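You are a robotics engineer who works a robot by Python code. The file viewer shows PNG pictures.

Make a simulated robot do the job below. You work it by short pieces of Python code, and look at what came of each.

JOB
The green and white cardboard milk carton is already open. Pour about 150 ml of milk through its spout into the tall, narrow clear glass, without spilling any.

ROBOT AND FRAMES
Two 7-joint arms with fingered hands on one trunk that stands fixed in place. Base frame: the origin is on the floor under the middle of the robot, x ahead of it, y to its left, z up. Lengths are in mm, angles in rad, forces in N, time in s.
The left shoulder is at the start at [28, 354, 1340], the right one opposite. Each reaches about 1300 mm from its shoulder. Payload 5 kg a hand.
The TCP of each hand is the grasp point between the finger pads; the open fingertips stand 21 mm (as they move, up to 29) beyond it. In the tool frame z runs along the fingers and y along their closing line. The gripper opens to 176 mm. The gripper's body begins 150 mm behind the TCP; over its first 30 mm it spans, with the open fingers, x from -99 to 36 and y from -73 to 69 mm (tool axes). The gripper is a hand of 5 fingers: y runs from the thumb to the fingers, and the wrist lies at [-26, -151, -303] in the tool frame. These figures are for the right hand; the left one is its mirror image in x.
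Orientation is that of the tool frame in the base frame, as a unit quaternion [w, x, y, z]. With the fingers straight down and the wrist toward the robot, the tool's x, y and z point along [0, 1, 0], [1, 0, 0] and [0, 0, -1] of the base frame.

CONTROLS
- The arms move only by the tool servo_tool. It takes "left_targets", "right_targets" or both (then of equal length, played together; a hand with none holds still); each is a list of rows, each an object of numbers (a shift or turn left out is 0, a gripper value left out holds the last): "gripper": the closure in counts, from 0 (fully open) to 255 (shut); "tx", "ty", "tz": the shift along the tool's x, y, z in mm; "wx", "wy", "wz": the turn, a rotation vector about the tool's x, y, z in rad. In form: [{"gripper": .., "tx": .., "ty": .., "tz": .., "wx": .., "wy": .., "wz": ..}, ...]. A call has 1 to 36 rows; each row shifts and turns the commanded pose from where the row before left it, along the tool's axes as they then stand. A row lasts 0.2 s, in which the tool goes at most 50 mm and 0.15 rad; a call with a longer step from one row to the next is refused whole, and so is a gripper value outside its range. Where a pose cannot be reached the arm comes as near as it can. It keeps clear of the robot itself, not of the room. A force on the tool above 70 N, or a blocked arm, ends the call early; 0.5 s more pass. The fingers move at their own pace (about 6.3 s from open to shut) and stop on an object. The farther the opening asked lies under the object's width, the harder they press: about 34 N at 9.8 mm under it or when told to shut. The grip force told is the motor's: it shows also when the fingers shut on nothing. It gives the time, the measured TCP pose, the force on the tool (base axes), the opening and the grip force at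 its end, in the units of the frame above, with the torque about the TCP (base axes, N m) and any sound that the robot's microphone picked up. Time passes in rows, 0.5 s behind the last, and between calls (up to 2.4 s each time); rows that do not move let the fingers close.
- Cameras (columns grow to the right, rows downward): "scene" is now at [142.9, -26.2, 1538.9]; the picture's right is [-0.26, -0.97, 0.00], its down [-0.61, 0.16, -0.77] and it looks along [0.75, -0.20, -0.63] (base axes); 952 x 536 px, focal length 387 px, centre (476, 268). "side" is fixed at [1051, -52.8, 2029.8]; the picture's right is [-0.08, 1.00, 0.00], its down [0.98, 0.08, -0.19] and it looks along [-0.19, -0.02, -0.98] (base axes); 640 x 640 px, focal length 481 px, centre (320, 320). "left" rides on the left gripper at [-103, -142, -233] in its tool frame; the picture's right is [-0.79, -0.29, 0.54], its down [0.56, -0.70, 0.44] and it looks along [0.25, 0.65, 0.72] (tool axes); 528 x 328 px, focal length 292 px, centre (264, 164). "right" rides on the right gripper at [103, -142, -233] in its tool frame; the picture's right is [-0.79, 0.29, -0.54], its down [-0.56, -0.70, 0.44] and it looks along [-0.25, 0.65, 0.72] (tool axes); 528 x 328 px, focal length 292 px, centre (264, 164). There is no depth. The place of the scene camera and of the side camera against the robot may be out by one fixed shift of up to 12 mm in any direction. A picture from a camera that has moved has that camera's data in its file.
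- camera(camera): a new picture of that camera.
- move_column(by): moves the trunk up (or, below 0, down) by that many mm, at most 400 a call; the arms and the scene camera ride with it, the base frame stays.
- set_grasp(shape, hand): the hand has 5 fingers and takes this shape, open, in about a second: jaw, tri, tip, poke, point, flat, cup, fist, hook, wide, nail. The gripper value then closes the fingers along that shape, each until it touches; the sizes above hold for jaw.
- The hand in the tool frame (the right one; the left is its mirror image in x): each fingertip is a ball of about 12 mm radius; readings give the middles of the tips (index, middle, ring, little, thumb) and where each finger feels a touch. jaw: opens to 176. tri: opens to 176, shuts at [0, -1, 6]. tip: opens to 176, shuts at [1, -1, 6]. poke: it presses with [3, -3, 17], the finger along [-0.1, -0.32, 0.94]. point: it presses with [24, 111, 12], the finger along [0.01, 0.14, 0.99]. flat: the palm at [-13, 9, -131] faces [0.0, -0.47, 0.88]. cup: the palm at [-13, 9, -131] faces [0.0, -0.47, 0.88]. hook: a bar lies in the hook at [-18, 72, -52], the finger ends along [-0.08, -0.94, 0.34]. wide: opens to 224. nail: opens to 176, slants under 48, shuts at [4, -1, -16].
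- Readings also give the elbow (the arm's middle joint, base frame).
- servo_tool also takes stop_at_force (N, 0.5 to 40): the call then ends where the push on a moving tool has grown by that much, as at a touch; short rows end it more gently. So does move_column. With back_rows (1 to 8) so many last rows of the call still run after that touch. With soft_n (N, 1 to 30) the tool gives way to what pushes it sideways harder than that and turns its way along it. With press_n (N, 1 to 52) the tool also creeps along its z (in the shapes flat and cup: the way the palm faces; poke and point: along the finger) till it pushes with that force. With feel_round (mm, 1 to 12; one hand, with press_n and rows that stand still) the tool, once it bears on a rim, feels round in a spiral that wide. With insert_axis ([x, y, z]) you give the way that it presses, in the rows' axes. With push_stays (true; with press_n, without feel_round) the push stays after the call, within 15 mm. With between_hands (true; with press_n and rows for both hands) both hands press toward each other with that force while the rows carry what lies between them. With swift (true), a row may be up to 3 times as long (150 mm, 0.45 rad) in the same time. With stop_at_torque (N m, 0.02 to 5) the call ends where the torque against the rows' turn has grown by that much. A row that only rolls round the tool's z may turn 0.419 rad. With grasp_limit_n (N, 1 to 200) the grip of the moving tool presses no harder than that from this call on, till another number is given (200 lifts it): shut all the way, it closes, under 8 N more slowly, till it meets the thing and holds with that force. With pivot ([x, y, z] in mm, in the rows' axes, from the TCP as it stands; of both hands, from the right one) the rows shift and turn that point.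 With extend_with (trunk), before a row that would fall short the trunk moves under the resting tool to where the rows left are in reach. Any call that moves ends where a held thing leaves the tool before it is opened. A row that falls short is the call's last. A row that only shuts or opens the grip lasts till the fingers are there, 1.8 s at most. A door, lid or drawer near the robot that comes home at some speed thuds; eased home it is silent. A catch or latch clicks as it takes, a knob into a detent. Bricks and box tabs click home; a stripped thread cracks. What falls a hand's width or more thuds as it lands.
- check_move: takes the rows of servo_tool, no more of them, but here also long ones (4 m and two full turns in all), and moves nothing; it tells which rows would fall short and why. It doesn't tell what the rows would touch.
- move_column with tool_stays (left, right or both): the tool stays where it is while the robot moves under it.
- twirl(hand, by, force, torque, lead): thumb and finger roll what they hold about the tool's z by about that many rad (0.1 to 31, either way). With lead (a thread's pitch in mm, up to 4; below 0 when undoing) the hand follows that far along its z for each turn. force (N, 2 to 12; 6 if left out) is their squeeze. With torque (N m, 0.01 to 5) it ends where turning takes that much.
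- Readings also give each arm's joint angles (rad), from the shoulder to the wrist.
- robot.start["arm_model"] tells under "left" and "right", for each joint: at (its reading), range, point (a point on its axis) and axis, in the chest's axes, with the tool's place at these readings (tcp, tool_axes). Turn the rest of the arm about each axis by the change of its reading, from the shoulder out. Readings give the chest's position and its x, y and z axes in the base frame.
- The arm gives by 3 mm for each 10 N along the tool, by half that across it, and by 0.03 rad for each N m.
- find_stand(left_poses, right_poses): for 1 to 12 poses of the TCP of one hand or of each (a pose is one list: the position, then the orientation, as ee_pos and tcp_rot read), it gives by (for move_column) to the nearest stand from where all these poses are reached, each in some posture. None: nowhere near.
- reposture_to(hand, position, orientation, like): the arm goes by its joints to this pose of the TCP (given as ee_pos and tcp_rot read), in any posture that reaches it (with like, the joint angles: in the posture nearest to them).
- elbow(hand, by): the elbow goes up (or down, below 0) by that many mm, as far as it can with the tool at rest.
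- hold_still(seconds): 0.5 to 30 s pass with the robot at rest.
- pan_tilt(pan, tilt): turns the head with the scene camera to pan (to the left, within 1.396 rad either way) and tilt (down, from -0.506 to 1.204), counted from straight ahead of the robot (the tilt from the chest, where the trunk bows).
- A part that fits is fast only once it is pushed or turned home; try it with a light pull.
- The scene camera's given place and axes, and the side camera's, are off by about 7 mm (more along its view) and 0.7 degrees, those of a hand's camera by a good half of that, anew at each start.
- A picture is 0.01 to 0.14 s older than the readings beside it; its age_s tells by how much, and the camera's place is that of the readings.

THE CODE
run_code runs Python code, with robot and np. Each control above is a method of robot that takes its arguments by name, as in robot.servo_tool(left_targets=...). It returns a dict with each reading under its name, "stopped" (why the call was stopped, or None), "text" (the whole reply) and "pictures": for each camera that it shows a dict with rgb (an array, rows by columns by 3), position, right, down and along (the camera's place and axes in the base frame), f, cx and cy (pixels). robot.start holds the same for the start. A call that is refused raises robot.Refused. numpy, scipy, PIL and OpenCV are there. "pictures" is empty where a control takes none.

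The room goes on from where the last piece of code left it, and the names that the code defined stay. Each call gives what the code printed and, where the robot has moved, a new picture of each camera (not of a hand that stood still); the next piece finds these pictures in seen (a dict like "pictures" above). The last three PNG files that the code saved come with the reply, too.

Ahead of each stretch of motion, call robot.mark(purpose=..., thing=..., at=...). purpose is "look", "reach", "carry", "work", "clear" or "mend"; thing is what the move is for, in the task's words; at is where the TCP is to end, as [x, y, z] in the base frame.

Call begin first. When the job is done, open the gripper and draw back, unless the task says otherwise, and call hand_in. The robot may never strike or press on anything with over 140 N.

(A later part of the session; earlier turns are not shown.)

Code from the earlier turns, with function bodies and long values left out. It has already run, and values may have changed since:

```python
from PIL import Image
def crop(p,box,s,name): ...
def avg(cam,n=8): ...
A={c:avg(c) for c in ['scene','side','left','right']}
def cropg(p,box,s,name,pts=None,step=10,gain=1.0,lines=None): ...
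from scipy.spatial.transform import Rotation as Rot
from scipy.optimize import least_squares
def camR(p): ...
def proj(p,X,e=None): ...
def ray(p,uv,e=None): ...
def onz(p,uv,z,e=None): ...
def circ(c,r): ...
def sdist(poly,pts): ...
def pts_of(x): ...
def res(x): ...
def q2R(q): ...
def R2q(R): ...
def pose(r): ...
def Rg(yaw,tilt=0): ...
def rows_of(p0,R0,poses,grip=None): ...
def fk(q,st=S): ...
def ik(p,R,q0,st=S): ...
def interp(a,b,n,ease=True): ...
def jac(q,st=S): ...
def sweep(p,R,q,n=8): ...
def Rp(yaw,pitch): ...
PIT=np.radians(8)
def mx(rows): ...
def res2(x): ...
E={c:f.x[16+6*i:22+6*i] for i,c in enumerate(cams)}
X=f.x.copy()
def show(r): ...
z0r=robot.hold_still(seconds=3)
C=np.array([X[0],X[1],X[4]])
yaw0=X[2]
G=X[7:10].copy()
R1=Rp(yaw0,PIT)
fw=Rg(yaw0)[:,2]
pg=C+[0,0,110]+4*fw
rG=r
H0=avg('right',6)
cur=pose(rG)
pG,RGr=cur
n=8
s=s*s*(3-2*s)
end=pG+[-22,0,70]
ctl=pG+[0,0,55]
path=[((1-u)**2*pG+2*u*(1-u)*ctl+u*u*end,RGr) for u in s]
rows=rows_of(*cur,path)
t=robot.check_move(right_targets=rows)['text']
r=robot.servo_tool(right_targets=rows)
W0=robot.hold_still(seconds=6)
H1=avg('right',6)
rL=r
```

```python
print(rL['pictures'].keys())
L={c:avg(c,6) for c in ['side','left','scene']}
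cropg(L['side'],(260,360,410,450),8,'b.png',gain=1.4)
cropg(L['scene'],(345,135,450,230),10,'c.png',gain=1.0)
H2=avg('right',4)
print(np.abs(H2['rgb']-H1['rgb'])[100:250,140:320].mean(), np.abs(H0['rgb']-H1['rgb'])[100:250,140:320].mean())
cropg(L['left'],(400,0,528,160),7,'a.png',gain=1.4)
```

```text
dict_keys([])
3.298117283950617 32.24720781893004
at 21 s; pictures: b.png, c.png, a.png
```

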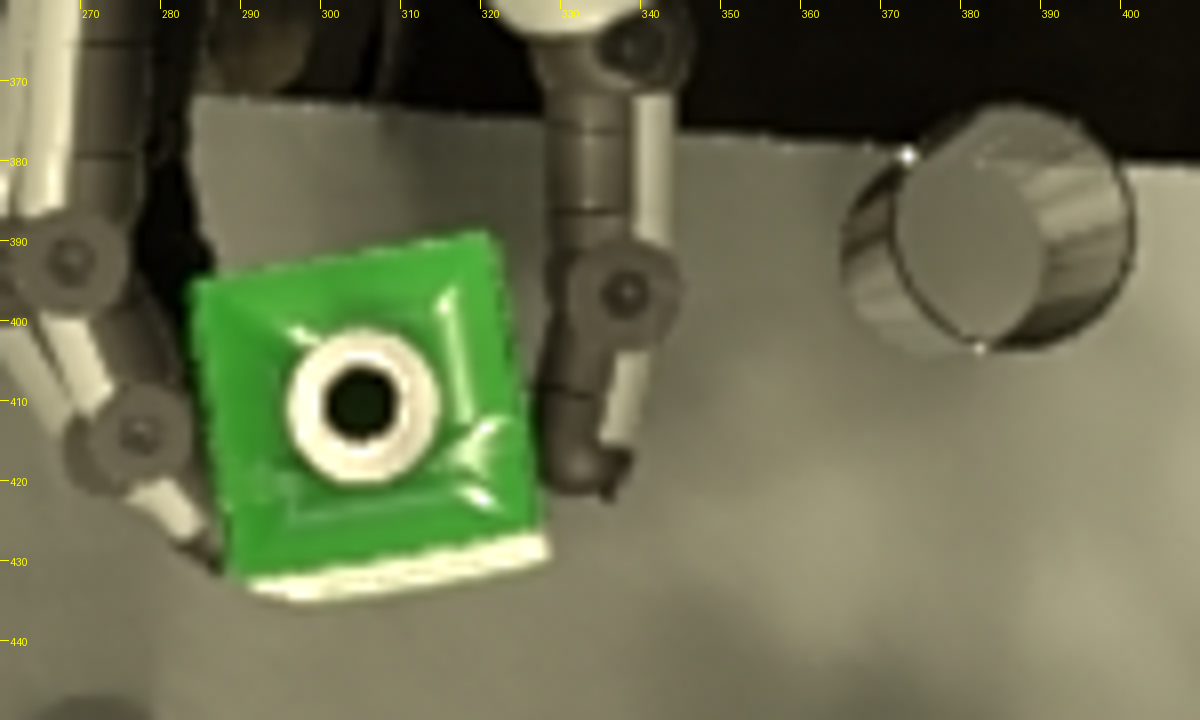

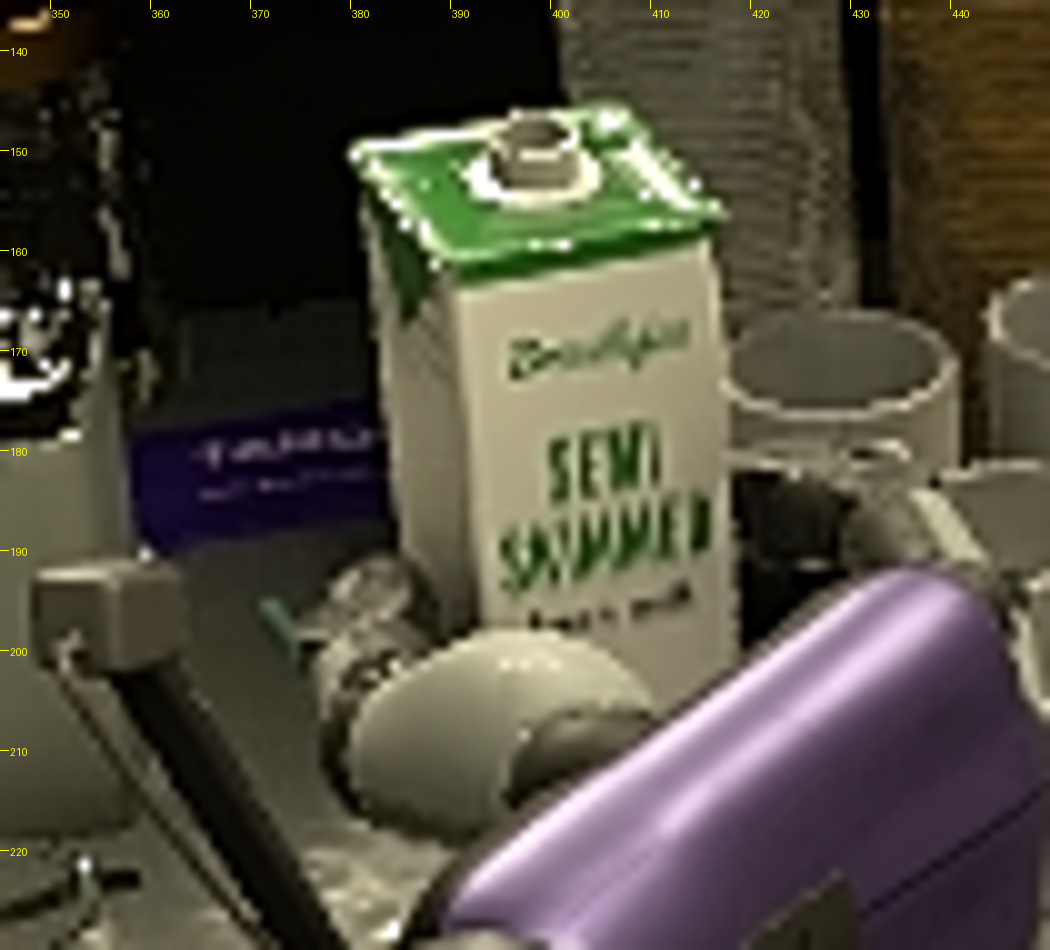

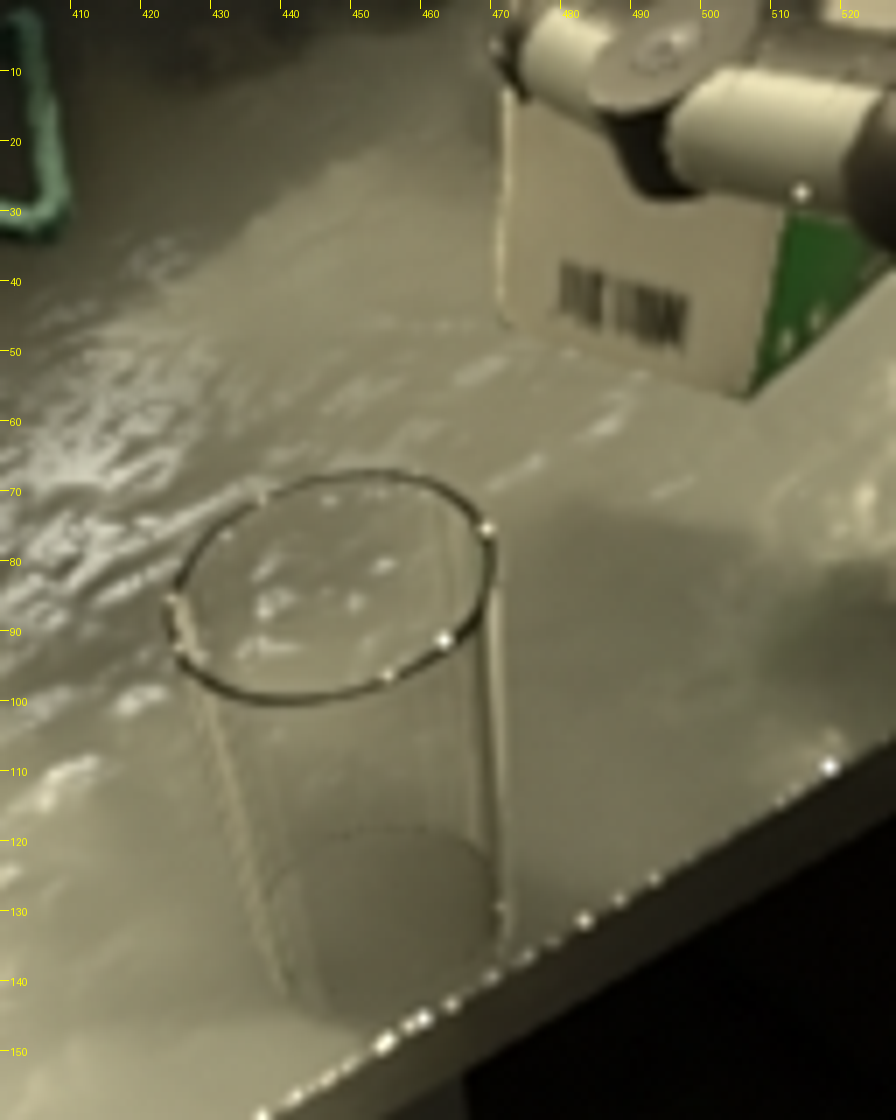

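```python
import cv2
w=X[3]/2; hT=X[5]; hS=X[6]
CM={'tFR':(-w,-w,hT),'tFL':(-w,w,hT),'tBL':(w,w,hT),'tBR':(w,-w,hT),'bFR':(-w+.5,-w+.5,0),'bFL':(-w+.5,w-.5,0),'bBL':(w-.5,w-.5,0),'bBR':(w-.5,-w+.5,0),'sp':(0,0,hS)}
def fitc(O,c0,Rc0):
    def rs(x):
        R=Rot.from_rotvec(x[3:]).as_matrix()@Rc0; out=[]
        for p,cn,o in O:
            for n,uv in o.items(): out+=list(proj(p,x[:3]+R@np.array(CM[n]),E[cn])[0]-uv)
        return np.array(out)
    f=least_squares(rs,np.r_[c0,0,0,0],x_scale='jac'); return f.x[:3],Rot.from_rotvec(f.x[3:]).as_matrix()@Rc0,f.fun
oH0={'tFR':(212.7,106),'tFL':(173.7,160.7),'tBL':(138.2,190.8),'sp':(163.7,139.2)}
Rc0=Rot.from_euler('z',yaw0).as_matrix()
for n,uv in oH0.items(): print(n,proj(H0,C+Rc0@np.array(CM[n]),E['right'])[0]-uv)
O1=[(H1,'right',{'tFR':(222.3,105),'tFL':(183.5,158.3),'tBL':(141.8,185.5),'sp':(171.7,135.2)}),
(L['side'],'side',{'tFR':(283.3,394.8),'tFL':(321.6,388.3),'tBL':(327.8,426.3),'tBR':(288.8,432.6),'sp':(305.1,410.2),'bBL':(328.9,429.9)}),
(L['scene'],'scene',{'tBL':(379.8,149.8),'tFL':(389.5,161.8),'tFR':(417.3,156.3),'tBR':(407,145.2),'sp':(398.5,148.4)}),
(L['left'],'left',{'bFL':(506.7,56.9),'bBL':(471.6,46.4)})]
c1,Rc1,fu=fitc(O1,C+[-22,0,70],Rc0); print(c1,Rot.from_matrix(Rc1).as_euler('ZYX',degrees=True),fu)
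pL,RL=pose(W0); print('TCP in carton',Rc1.T@(pL-c1),'before',Rc0.T@(pG-C))
def flow(a,b,box):
    x0,y0,x1,y1=box
    ga=cv2.GaussianBlur(a['rgb'].mean(2).astype(np.float32),(0,0),1); gb=cv2.GaussianBlur(b['rgb'].mean(2).astype(np.float32),(0,0),1)
    m=cv2.matchTemplate(gb[y0-20:y1+20,x0-20:x1+20],ga[y0:y1,x0:x1],cv2.TM_CCOEFF_NORMED); j,i=np.unravel_index(m.argmax(),m.shape)
    M=np.array([[1,0,x0-20+i],[0,1,y0-20+j]],np.float32)
    cc,M=cv2.findTransformECC(ga[y0:y1,x0:x1],gb,M,cv2.MOTION_TRANSLATION); return M[:,2]-[x0,y0],round(cc,3)
W1=robot.hold_still(seconds=3); print(W1['right_mean force'])
H2=avg('right',6); print(flow(H1,H2,(212,130,250,180)),flow(H1,H2,(245,160,290,228)))
```

```text
tFR [0.131 0.549]
tFL [-0.112  1.106]
tBL [ 1.073 -0.445]
sp [0.265 0.025]
[1052.705  -70.146  950.764] [14.301 -3.76   1.511] [ 0.32  -0.027 -0.174  0.558  0.445 -0.307 -0.575 -0.383  0.69   0.231 -0.662  0.072 -0.232 -0.146  1.064  0.385  0.018 -0.29   0.372  0.497  0.855
 -0.211  0.698 -0.354 -0.131  0.338 -0.291  0.122 -0.092 -0.169  0.722  0.636 -0.212 -0.446]
TCP in carton [  3.323  -1.774 111.544] before [  2.379  -0.713 109.404]
[0.04, 0.02, -8.6]
(array([-0.017,  0.095]), 0.994) (array([-0.007,  0.011]), 0.998)
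at 24 s; pictures: scene, side
```

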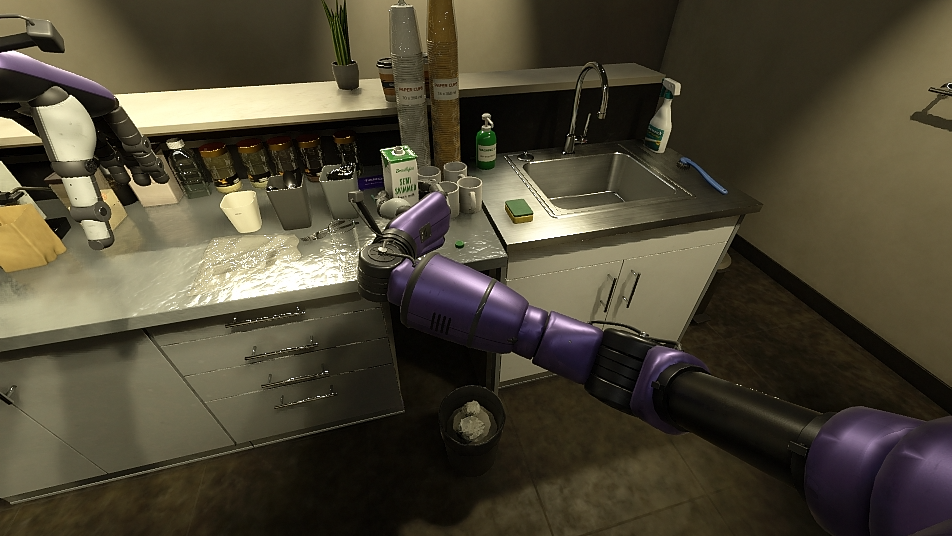

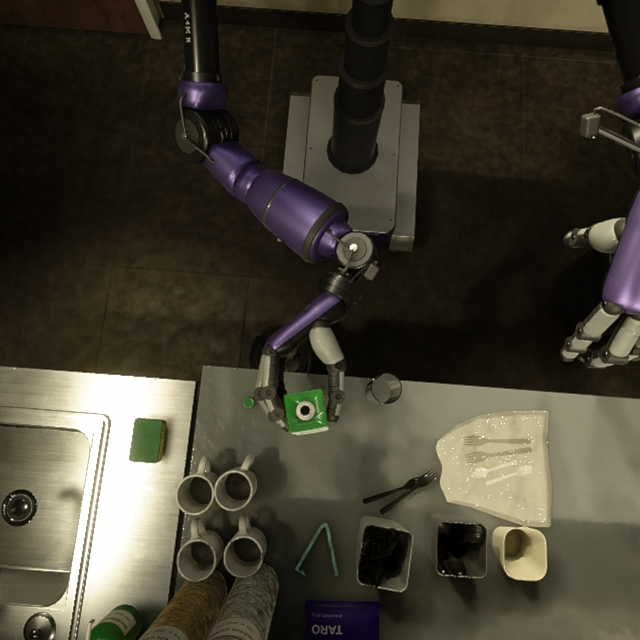

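```python
tc=Rc1.T@(pL-c1); Rct=Rc1.T@RL   # TCP in carton frame
sph=[]
for uv,rad in [((333,417),16),((335.5,407),16),((338.3,396.5),20),((336.5,381),19),((338.7,365.5),24),((326,345),42)]:
    q=onz(L['side'],uv,1070,E['side']); t_=RL.T@(q-pL); t_[0]=0; sph.append((t_,rad)); print(t_,rad)
LIP=np.array([0,9,hS]); YP=yaw0; dP=np.array([-np.sin(YP),np.cos(YP),0])
def Rcart(t): return Rot.from_euler('ZX',[YP,-np.radians(t)]).as_matrix()
def back(t): return np.interp(t,[38,45,52,60,80],[25,19,16,15,15])
def liph(t,cl=8):
    a=np.radians(t); eh=25*np.cos(a)-12*np.sin(a); ev=25*np.sin(a)+12*np.cos(a)
    return ev+max(0,(32.5-back(t)+eh))/np.tan(a)+cl/np.sin(a)
def pourpose(t,extra=0):
    Rc=Rcart(t); lip=G-back(t)*dP+[0,0,liph(t)+extra]; c=lip-Rc@LIP
    return c+Rc@tc,Rc@Rct
gl=np.vstack([circ([G[0],G[1],z],32.5-(G[2]-z)/146*2)[::10] for z in np.linspace(X[4],G[2],30)])
def clear(p,R):
    Rc=R@Rct.T; c=p-Rc@tc
    q=(gl-c)@Rc-[0,0,hT/2]; d=np.linalg.norm(np.maximum(np.abs(q)-[33.5,34,hT/2],0),axis=1).min()
    ds=min(np.linalg.norm(gl-(p+R@s),axis=1).min()-rad for s,rad in sph)
    low=min((c+Rc@np.array(CM[k]))[2] for k in CM)-X[4]
    lip=c+Rc@LIP-G
    return np.array([np.degrees(np.arccos(Rc[2,2])),d,ds,low,lip@dP,lip@fw,lip[2]])
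for t in [38,40,45,50,55,60,65,70,75,78,82]: print(clear(*pourpose(t)),pourpose(t)[0])
cur=pose(W1); path=interp(cur,pourpose(40,5),14)
print()
for a in path: print(clear(*a))
print(robot.check_move(right_targets=rows_of(*cur,path+[pourpose(t) for t in range(42,86,2)]))['text'])
```

```text
[  0.    -47.018   7.674] 16
[  0.    -55.071 -10.215] 16
[  0.    -63.936 -29.1  ] 20
[  0.    -65.611 -59.167] 19
[  0.    -75.145 -88.337] 24
[   0.     -57.097 -132.538] 42
[ 38.      8.003   8.029  12.603 -25.     -0.     63.2  ] [1010.442  -23.981 1003.244]
[ 40.      8.002  10.425  16.176 -23.286   0.     62.32 ] [1010.764  -25.253 1005.298]
[ 45.      8.002  16.336  26.172 -19.      0.     60.169] [1011.454  -27.982 1010.929]
[ 50.      8.002  23.968  35.728 -16.857  -0.     56.204] [1012.497  -32.106 1015.336]
[ 55.      8.002  32.23   46.419 -15.625  -0.     52.102] [1013.578  -36.381 1020.13 ]
[ 60.      8.002  40.549  58.478 -15.      0.     48.209] [1014.613  -40.473 1025.592]
[ 65.      8.001  49.05   71.83  -15.      0.     44.572] [1015.596  -44.362 1031.697]
[ 70.      8.001  56.977  86.643 -15.      0.     41.487] [1016.368  -47.413 1038.666]
[ 75.      8.001  64.225 102.679 -15.      0.     38.853] [1016.921  -49.604 1046.323]
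[ 78.      8.001  68.266 112.796 -15.      0.     37.457] [1017.147  -50.497 1051.181]
[ 82.      8.     73.151 126.773 -15.      0.     35.784] [1017.323  -51.192 1057.907]

[   3.815   97.652   58.755   65.745 -157.68    17.499  153.22 ]
[   3.644   96.346   54.771   63.71  -151.737   16.765  150.815]
[   4.752   93.645   48.943   59.202 -142.632   15.645  146.916]
[   7.374   89.416   42.048   53.781 -131.039   14.219  141.568]
[  10.93    83.46    35.106   47.967 -117.653   12.57   134.839]
[  15.009   75.761   29.345   42.221 -103.183   10.772  126.868]
[ 19.342  66.534  24.772  36.913 -88.331   8.901 117.889]
[ 23.713  56.223  20.772  32.302 -73.773   7.028 108.25 ]
[ 27.923  45.455  17.356  28.532 -60.136   5.226  98.411]
[ 31.781  34.977  14.808  25.634 -47.981   3.568  88.926]
[ 35.103  25.574  12.701  23.557 -37.798   2.134  80.418]
[ 37.702  18.016  11.422  22.193 -30.019   1.005  73.547]
[ 39.395  13.015  10.642  21.427 -25.045   0.265  68.972]
[ 40.     11.216  10.357  21.176 -23.286  -0.     67.32 ]
every row is in reach
right fingertips at the last pose, as now bent (base frame): [[1023.0, -44.0, 1105.0], [1025.0, -73.0, 1103.0], [1019.0, -102.0, 1100.0], [999.0, -130.0, 1097.0], [1021.0, -48.0, 1016.0]]
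at 24 s; pictures: scene, side
```

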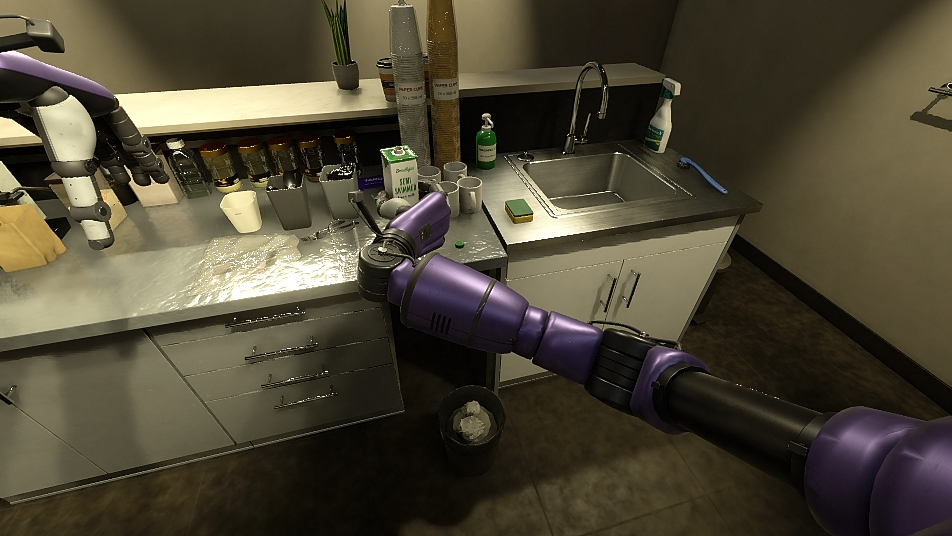

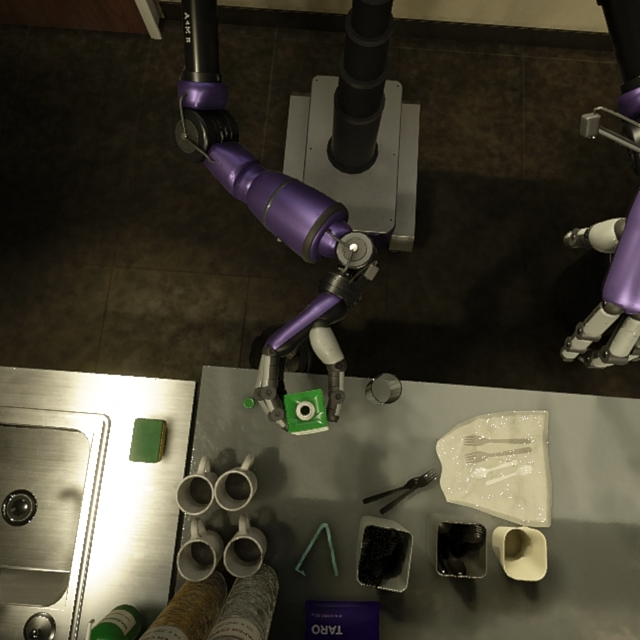

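```python
cur=pose(W1); path=interp(cur,pourpose(40,6),15)
robot.mark(purpose='carry',thing='milk carton',at=path[-1][0].tolist())
r=robot.servo_tool(right_targets=rows_of(*cur,path,grip=255),grasp_limit_n=20); show(r)
print(clear(*path[-1]),clear(*pose(r))); r40=r
M={c:avg(c,5) for c in ['side','left','scene','right']}
print(flow(H1,M['right'],(212,130,250,180)),flow(H1,M['right'],(245,160,290,228)))
def cpts(r):
    p,R=pose(r); Rc=R@Rct.T; c=p-Rc@tc; return np.array([c+Rc@np.array(v) for v in CM.values()])
pts=np.r_[cpts(r),circ(G,X[10])[::40]]
cropg(M['side'],(280,345,420,440),8,'a.png',gain=1.3,pts=proj(M['side'],pts,E['side']))
cropg(M['right'],(60,90,320,328),4,'b.png',gain=1.3,pts=proj(M['right'],pts,E['right']))
cropg(M['left'],(400,0,528,160),7,'c.png',gain=1.3,pts=proj(M['left'],pts,E['left']))
```

```text
clock: 28.0
right_ee_pos: [1008.9, -24.5, 1012.1]
right_tcp_rot: [0.199, 0.692, 0.31, 0.621]
right_force: [1.0, 1.4, -9.3]
right_torque: [0.09, 0.05, -0.07]
right_width: 59.9
right_gripper_force: 20.1
right_shape: jaw
right_fingertips: [[9.9, 41.6, 7.1], [-18.9, 41.7, 7.2], [-47.8, 40.7, -0.1], [-75.0, 41.6, -20.6], [0.7, -45.8, 6.6]]
right_touch: [[10.8, 32.8, 5.6], [-18.7, 31.2, 7.1], [-47.6, 30.5, 0.1], -, [1.8, -35.8, 5.3]]
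right_joint angles: [0.925, 0.059, -1.349, 1.148, -0.993, -1.482, 2.615]
right_elbow: [427.2, -345.5, 1030.5]
right joints allow a turn about the tool's z of: [1.222, -3.142]
chest position: [27.0, -0.7, 1341.1]
[ 40.     11.859  10.354  22.176 -23.286  -0.     68.32 ] [ 39.534  11.964  10.105  22.586 -22.824  -2.218  69.818]
(array([-0.082,  0.563]), 0.95) (array([-0.457,  1.157]), 0.877)
at 28 s; pictures: scene, right, side, a.png, b.png, c.png
```

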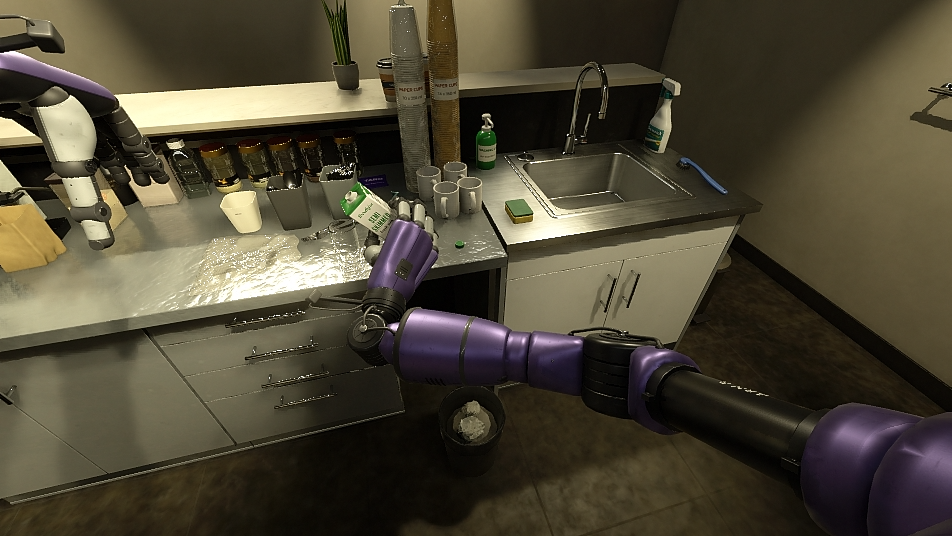

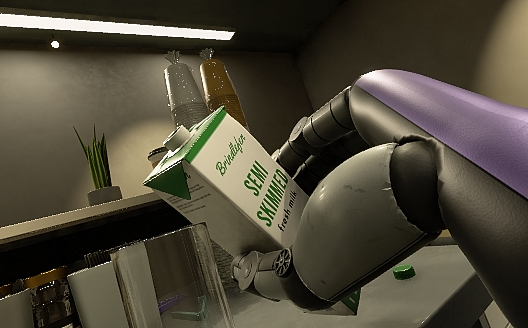

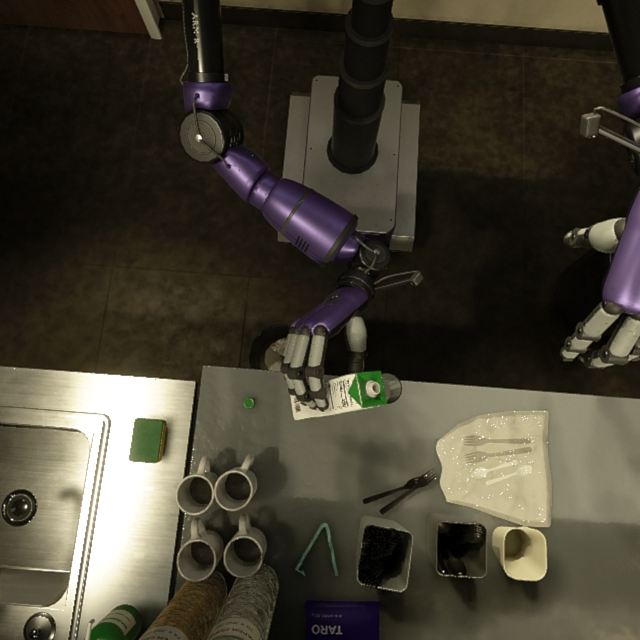

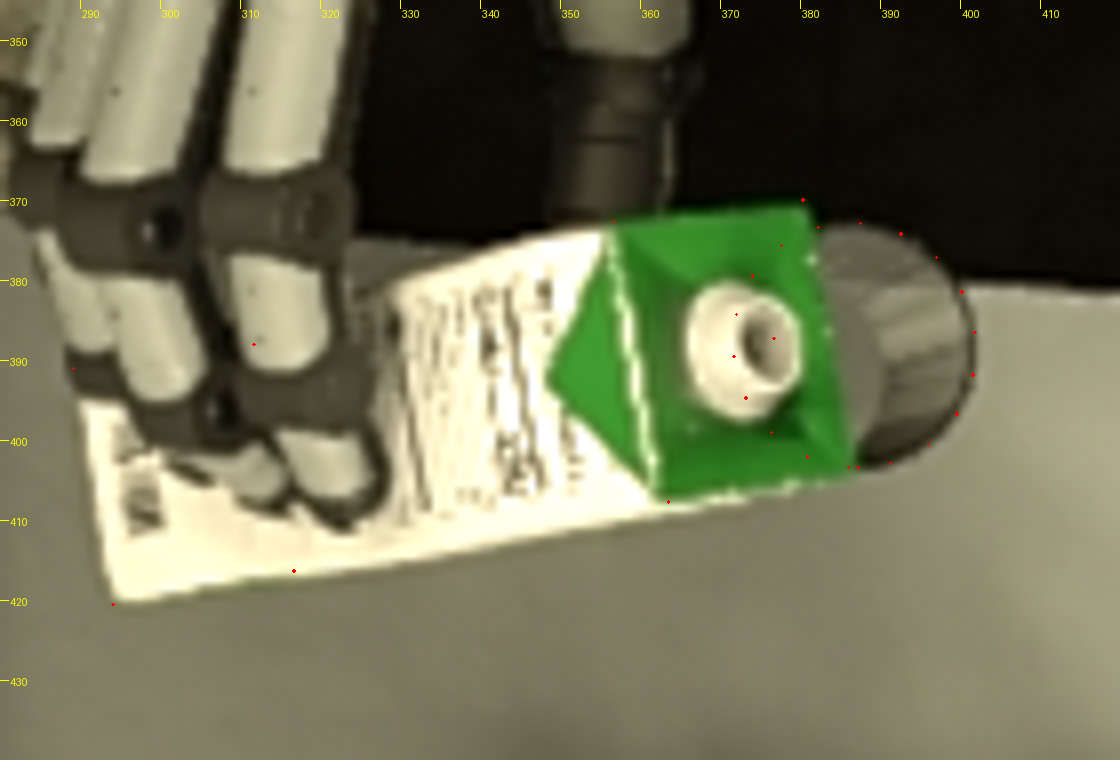

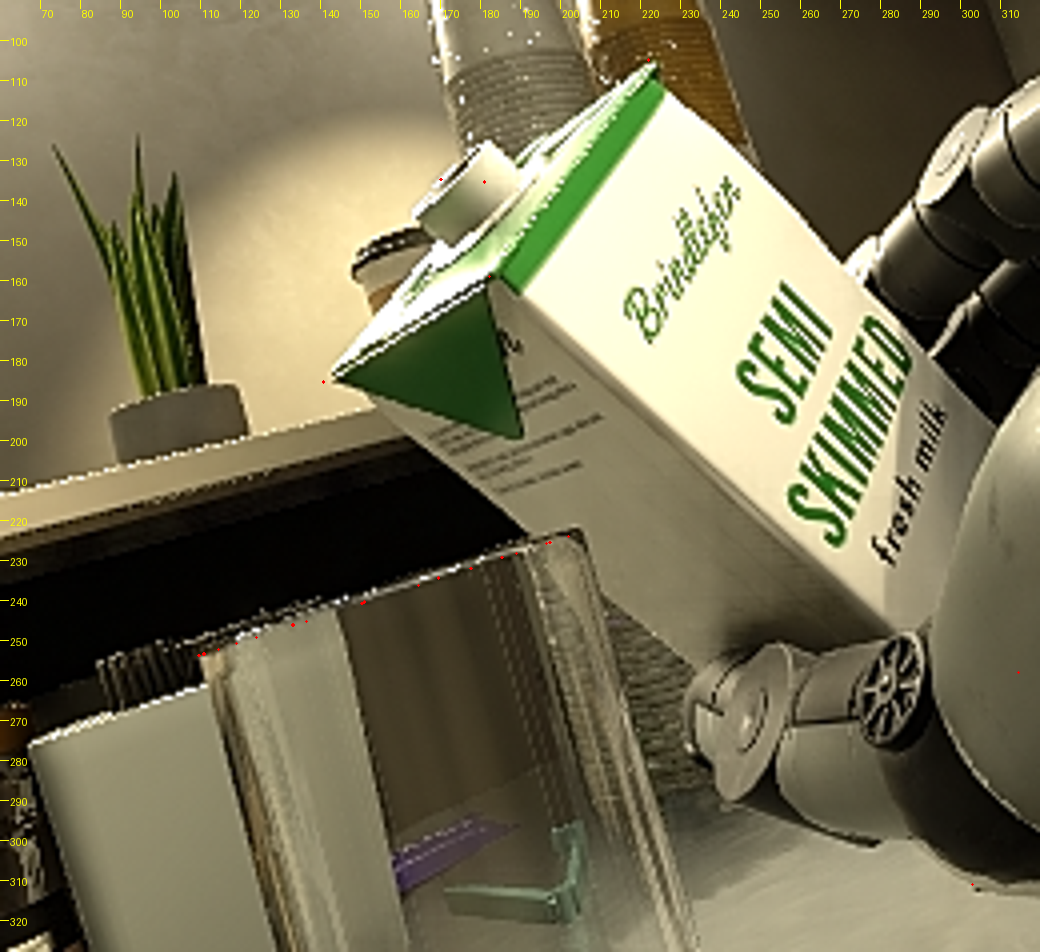

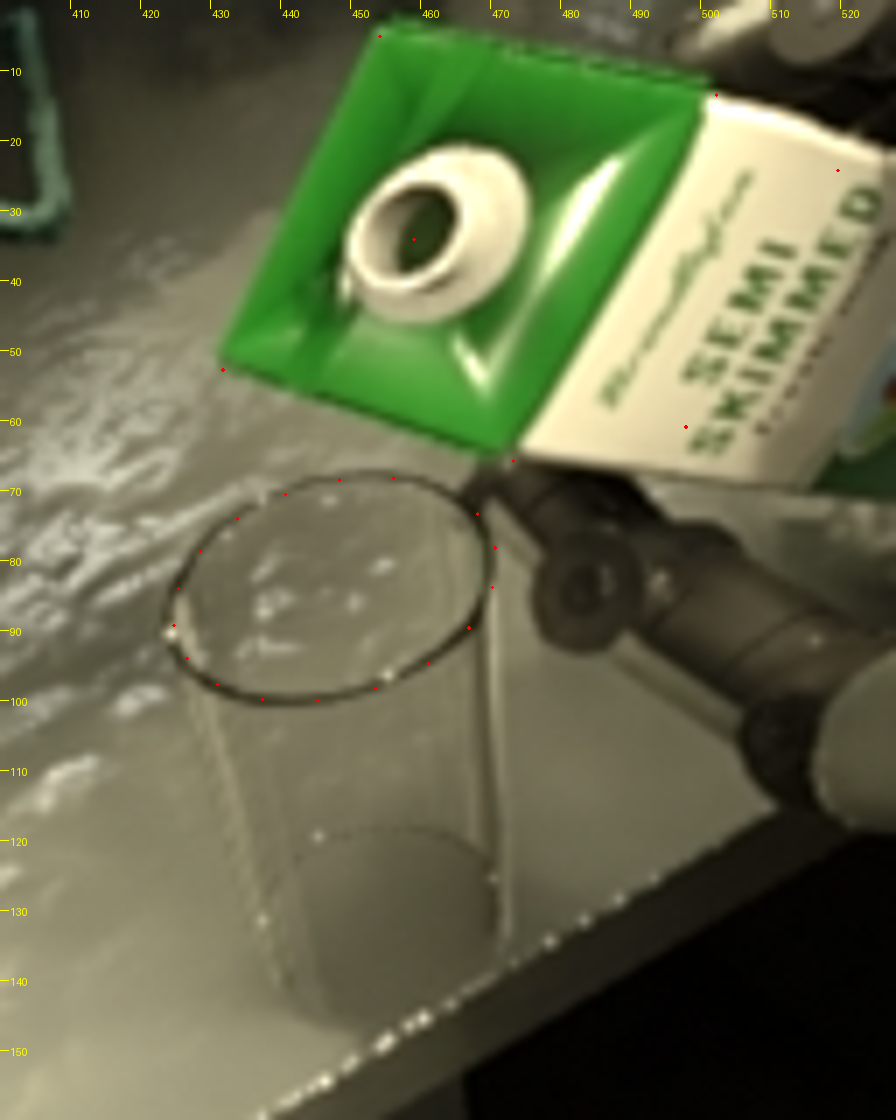

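```python
flL=np.array([(400+a/7,b/7) for a,b in [(300,858),(345,835),(400,828),(450,842),(485,870)]])
flS=np.array([(275+a/9,360+b/9) for a,b in [(1040,290),(1030,340),(1000,375),(1030,235),(1015,210)]])
flR=np.array([(45+a/12,b/12) for a,b in [(225,615),(260,578),(330,560)]])
def rs(x):
    c=circ([G[0],G[1],x[0]],x[1])
    return np.r_[sdist(proj(A['left'],c,E['left']),flL),sdist(proj(A['side'],c,E['side']),flS)]
f=least_squares(rs,[895,27]); print(f.x,f.x[0]-X[4],f.fun); ZF,RF=f.x
pts=np.r_[circ([G[0],G[1],ZF],RF)[::30],circ([G[0],G[1],X[4]],RF+2)[::30],circ(G,X[10])[::30]]
def enh(p,box,s,name,pts=None,lo=1,hi=99):
    q=dict(p); sub=p['rgb'][box[1]:box[3],box[0]:box[2]]; a,b=np.percentile(sub,[lo,hi]); q['rgb']=(p['rgb']-a)/(b-a)*255; cropg(q,box,s,name,pts=pts)
enh(A['left'],(415,60,485,160),11,'a.png',pts=proj(A['left'],pts,E['left']),lo=8,hi=97)
enh(A['side'],(358,366,408,410),20,'b.png',pts=proj(A['side'],pts,E['side']))
pts=np.array([G+sg*rr*np.cross([0,0,1],(G-M['right']['position'])/np.linalg.norm((G-M['right']['position'])[:2]))-[0,0,dz] for sg in(1,-1) for rr in (28,30,32) for dz in (0,15,30,45)])
enh(M['right'],(100,210,245,328),8,'c.png',pts=proj(M['right'],pts,E['right']))
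```

```text
[886.638  28.994] 5.041936386640714 [-0.427  0.052  0.301  0.043 -0.077 -0.243  0.023 -0.067  0.113  0.32 ]
at 28 s; pictures: a.png, b.png, c.png
```

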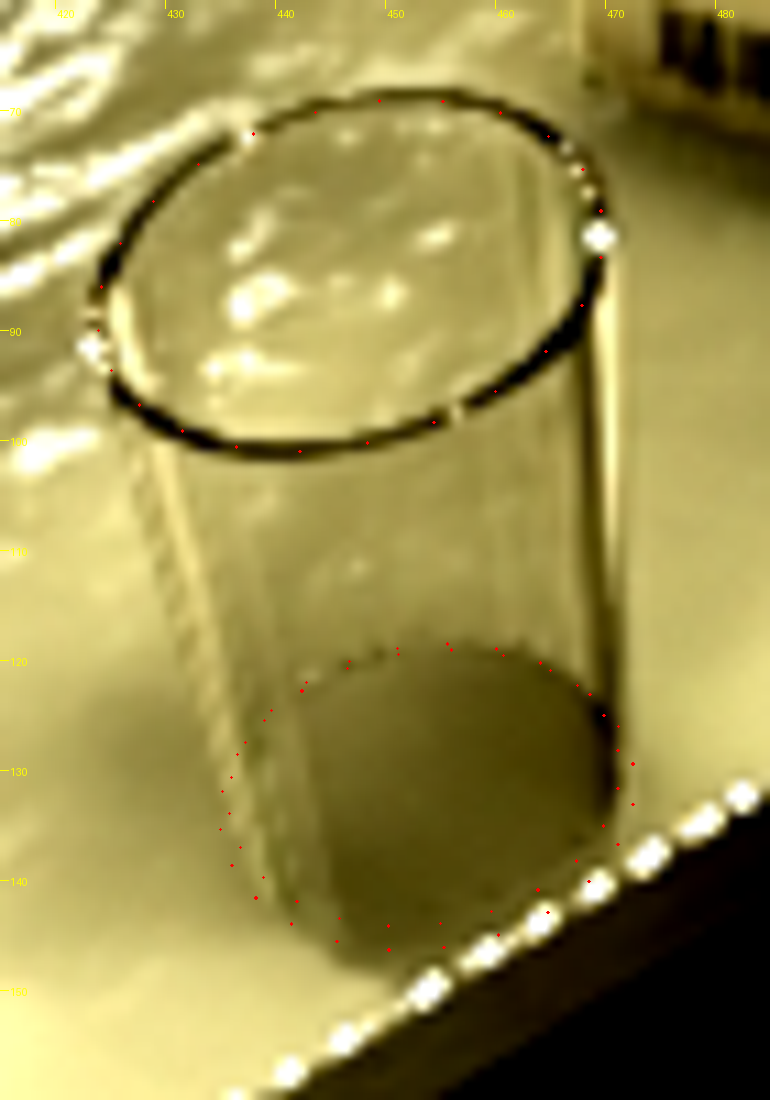

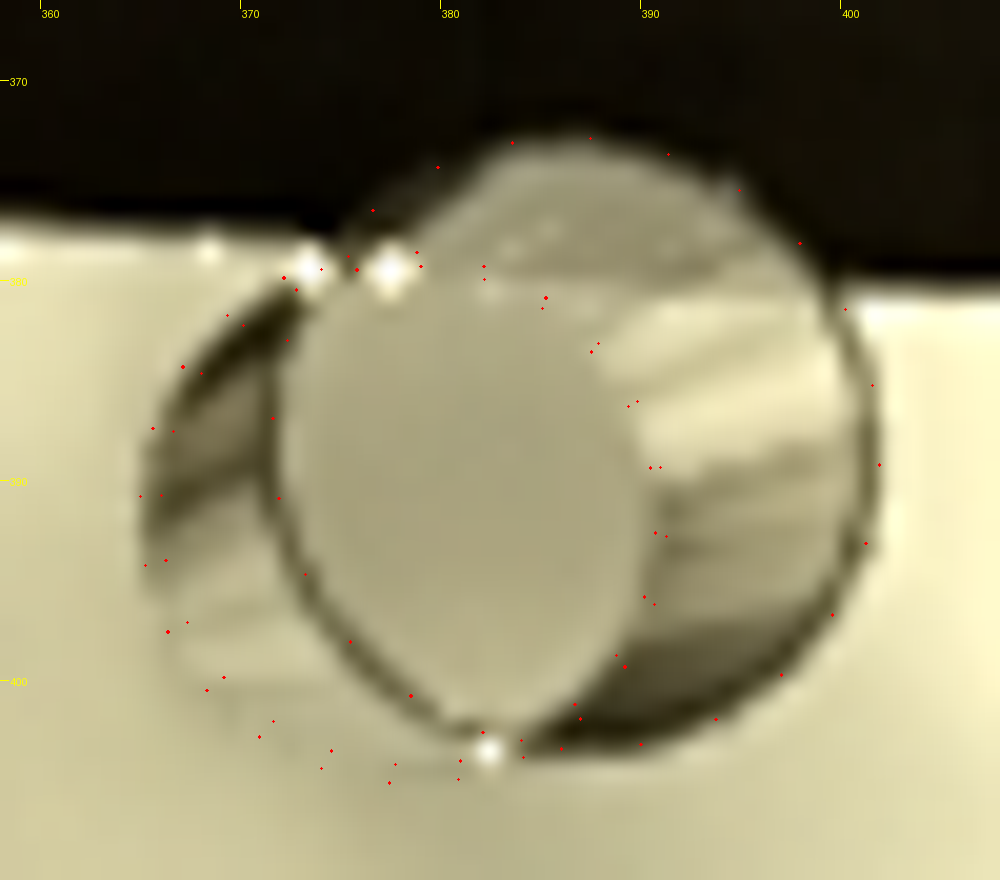

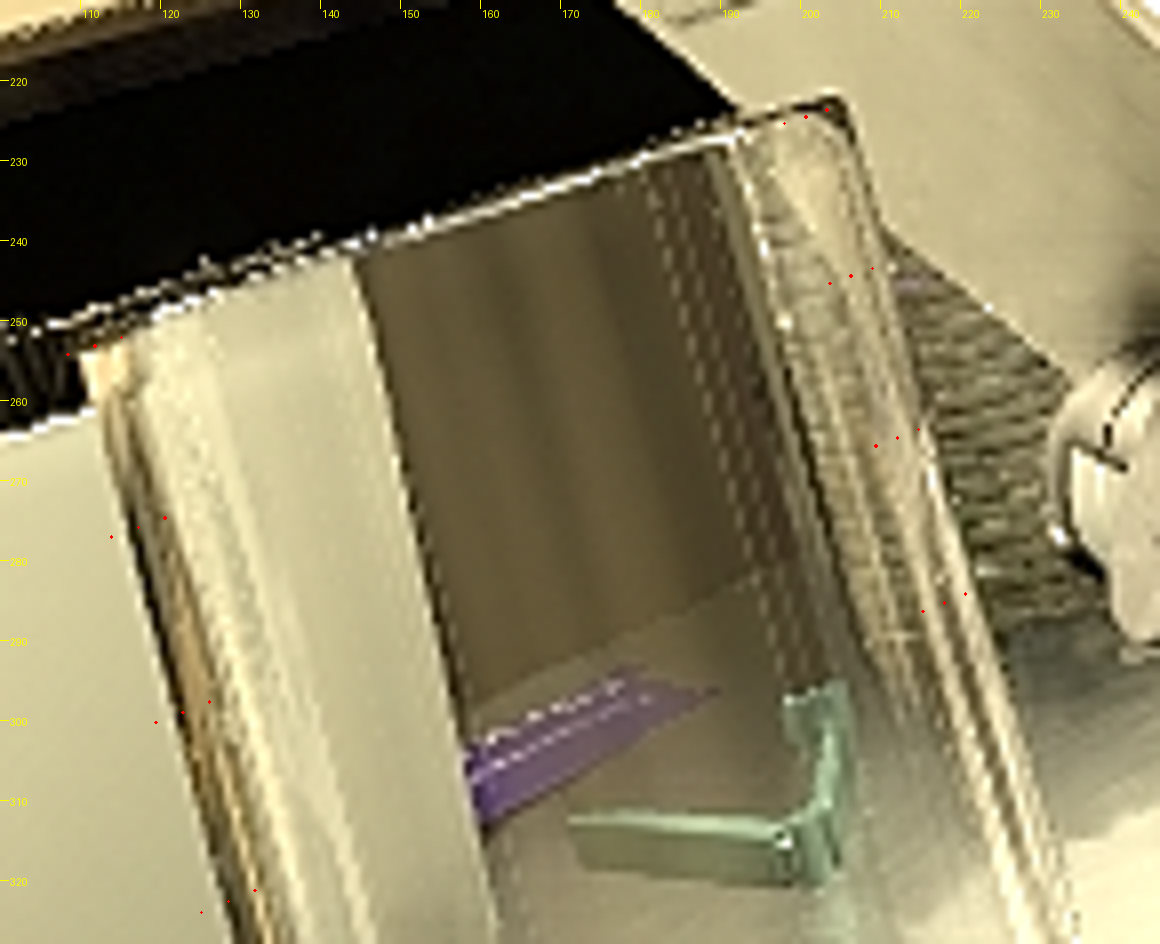

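```python
G0=G.copy(); G=G0-1.2*dP
def tilt_rows(r,ts,ex0=0):
    cur=pose(r); n=len(ts)
    t0=clear(*cur)[0]; pp,RR=pourpose(t0); dp=cur[0]-pp; dw=Rot.from_matrix(cur[1]@RR.T).as_rotvec()
    path=[]
    for i,t in enumerate(ts):
        k=max(0,1-(i+1)/min(n,8)); p,R=pourpose(t); path.append((p+k*dp,Rot.from_rotvec(k*dw).as_matrix()@R))
    return rows_of(*cur,path),path
def look(r,tag=''):
    V={c:robot.camera(camera=c)['pictures'][c] for c in ['right','left','side']}
    return V
def sheet(V,name,zs=None):
    pts=None
    if zs is not None: pts=proj(V['left'],np.vstack([circ([G0[0],G0[1],z],28.7)[::30] for z in zs]),E['left'])
    cropg(V['left'],(405,20,505,160),7,'/tmp/l.png',gain=1.2,pts=pts); cropg(V['right'],(0,83,240,328),4,'/tmp/r.png',gain=1.2)
    a=Image.open('/tmp/l.png'); b=Image.open('/tmp/r.png'); im=Image.new('RGB',(a.width+b.width,980)); im.paste(a,(0,0)); im.paste(b,(a.width,0)); im.save(name)
st=[0.6,1.1,1.5,1.6,1.6,1.6,1.5,1.4,1.3,1.2,1.1,1.0,1.0,0.9,0.9,0.8,0.8,0.8,0.7,0.7,0.7,0.6,0.6,0.5]
ts=39.5+np.cumsum(st); print(ts[-1])
rows,path=tilt_rows(r40,ts)
robot.mark(purpose='work',thing='pour milk from the carton into the glass',at=path[-1][0].tolist())
r=robot.servo_tool(right_targets=rows); V1=look(r); show(r); print(clear(*pose(r)))
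sheet(V1,'a.png')
```

```text
64.0
clock: 33.2
right_ee_pos: [1017.1, -44.1, 1029.1]
right_tcp_rot: [0.356, 0.604, 0.416, 0.58]
right_force: [-0.8, 0.3, -9.4]
right_torque: [0.07, -0.03, 0.05]
right_width: 59.3
right_gripper_force: 19.9
right_shape: jaw
right_fingertips: [[11.2, 41.0, 6.5], [-19.4, 41.0, 6.5], [-48.2, 38.8, 0.9], [-74.8, 40.2, -21.0], [0.2, -46.5, 5.9]]
right_touch: [[9.4, 30.8, 6.8], [-19.2, 30.9, 5.6], [-47.4, 29.6, 0.3], -, [0.4, -37.4, 5.2]]
right_joint angles: [0.99, 0.138, -1.501, 1.119, -1.138, -1.456, 2.443]
right_elbow: [438.5, -385.4, 1054.9]
right joints allow a turn about the tool's z of: [1.396, -5.76]
chest position: [27.6, 0.1, 1339.9]
[ 63.957   7.256  47.733  67.6   -14.674   1.675  44.028]
at 34 s; pictures: scene, right, side, l.png, r.png, a.png
```

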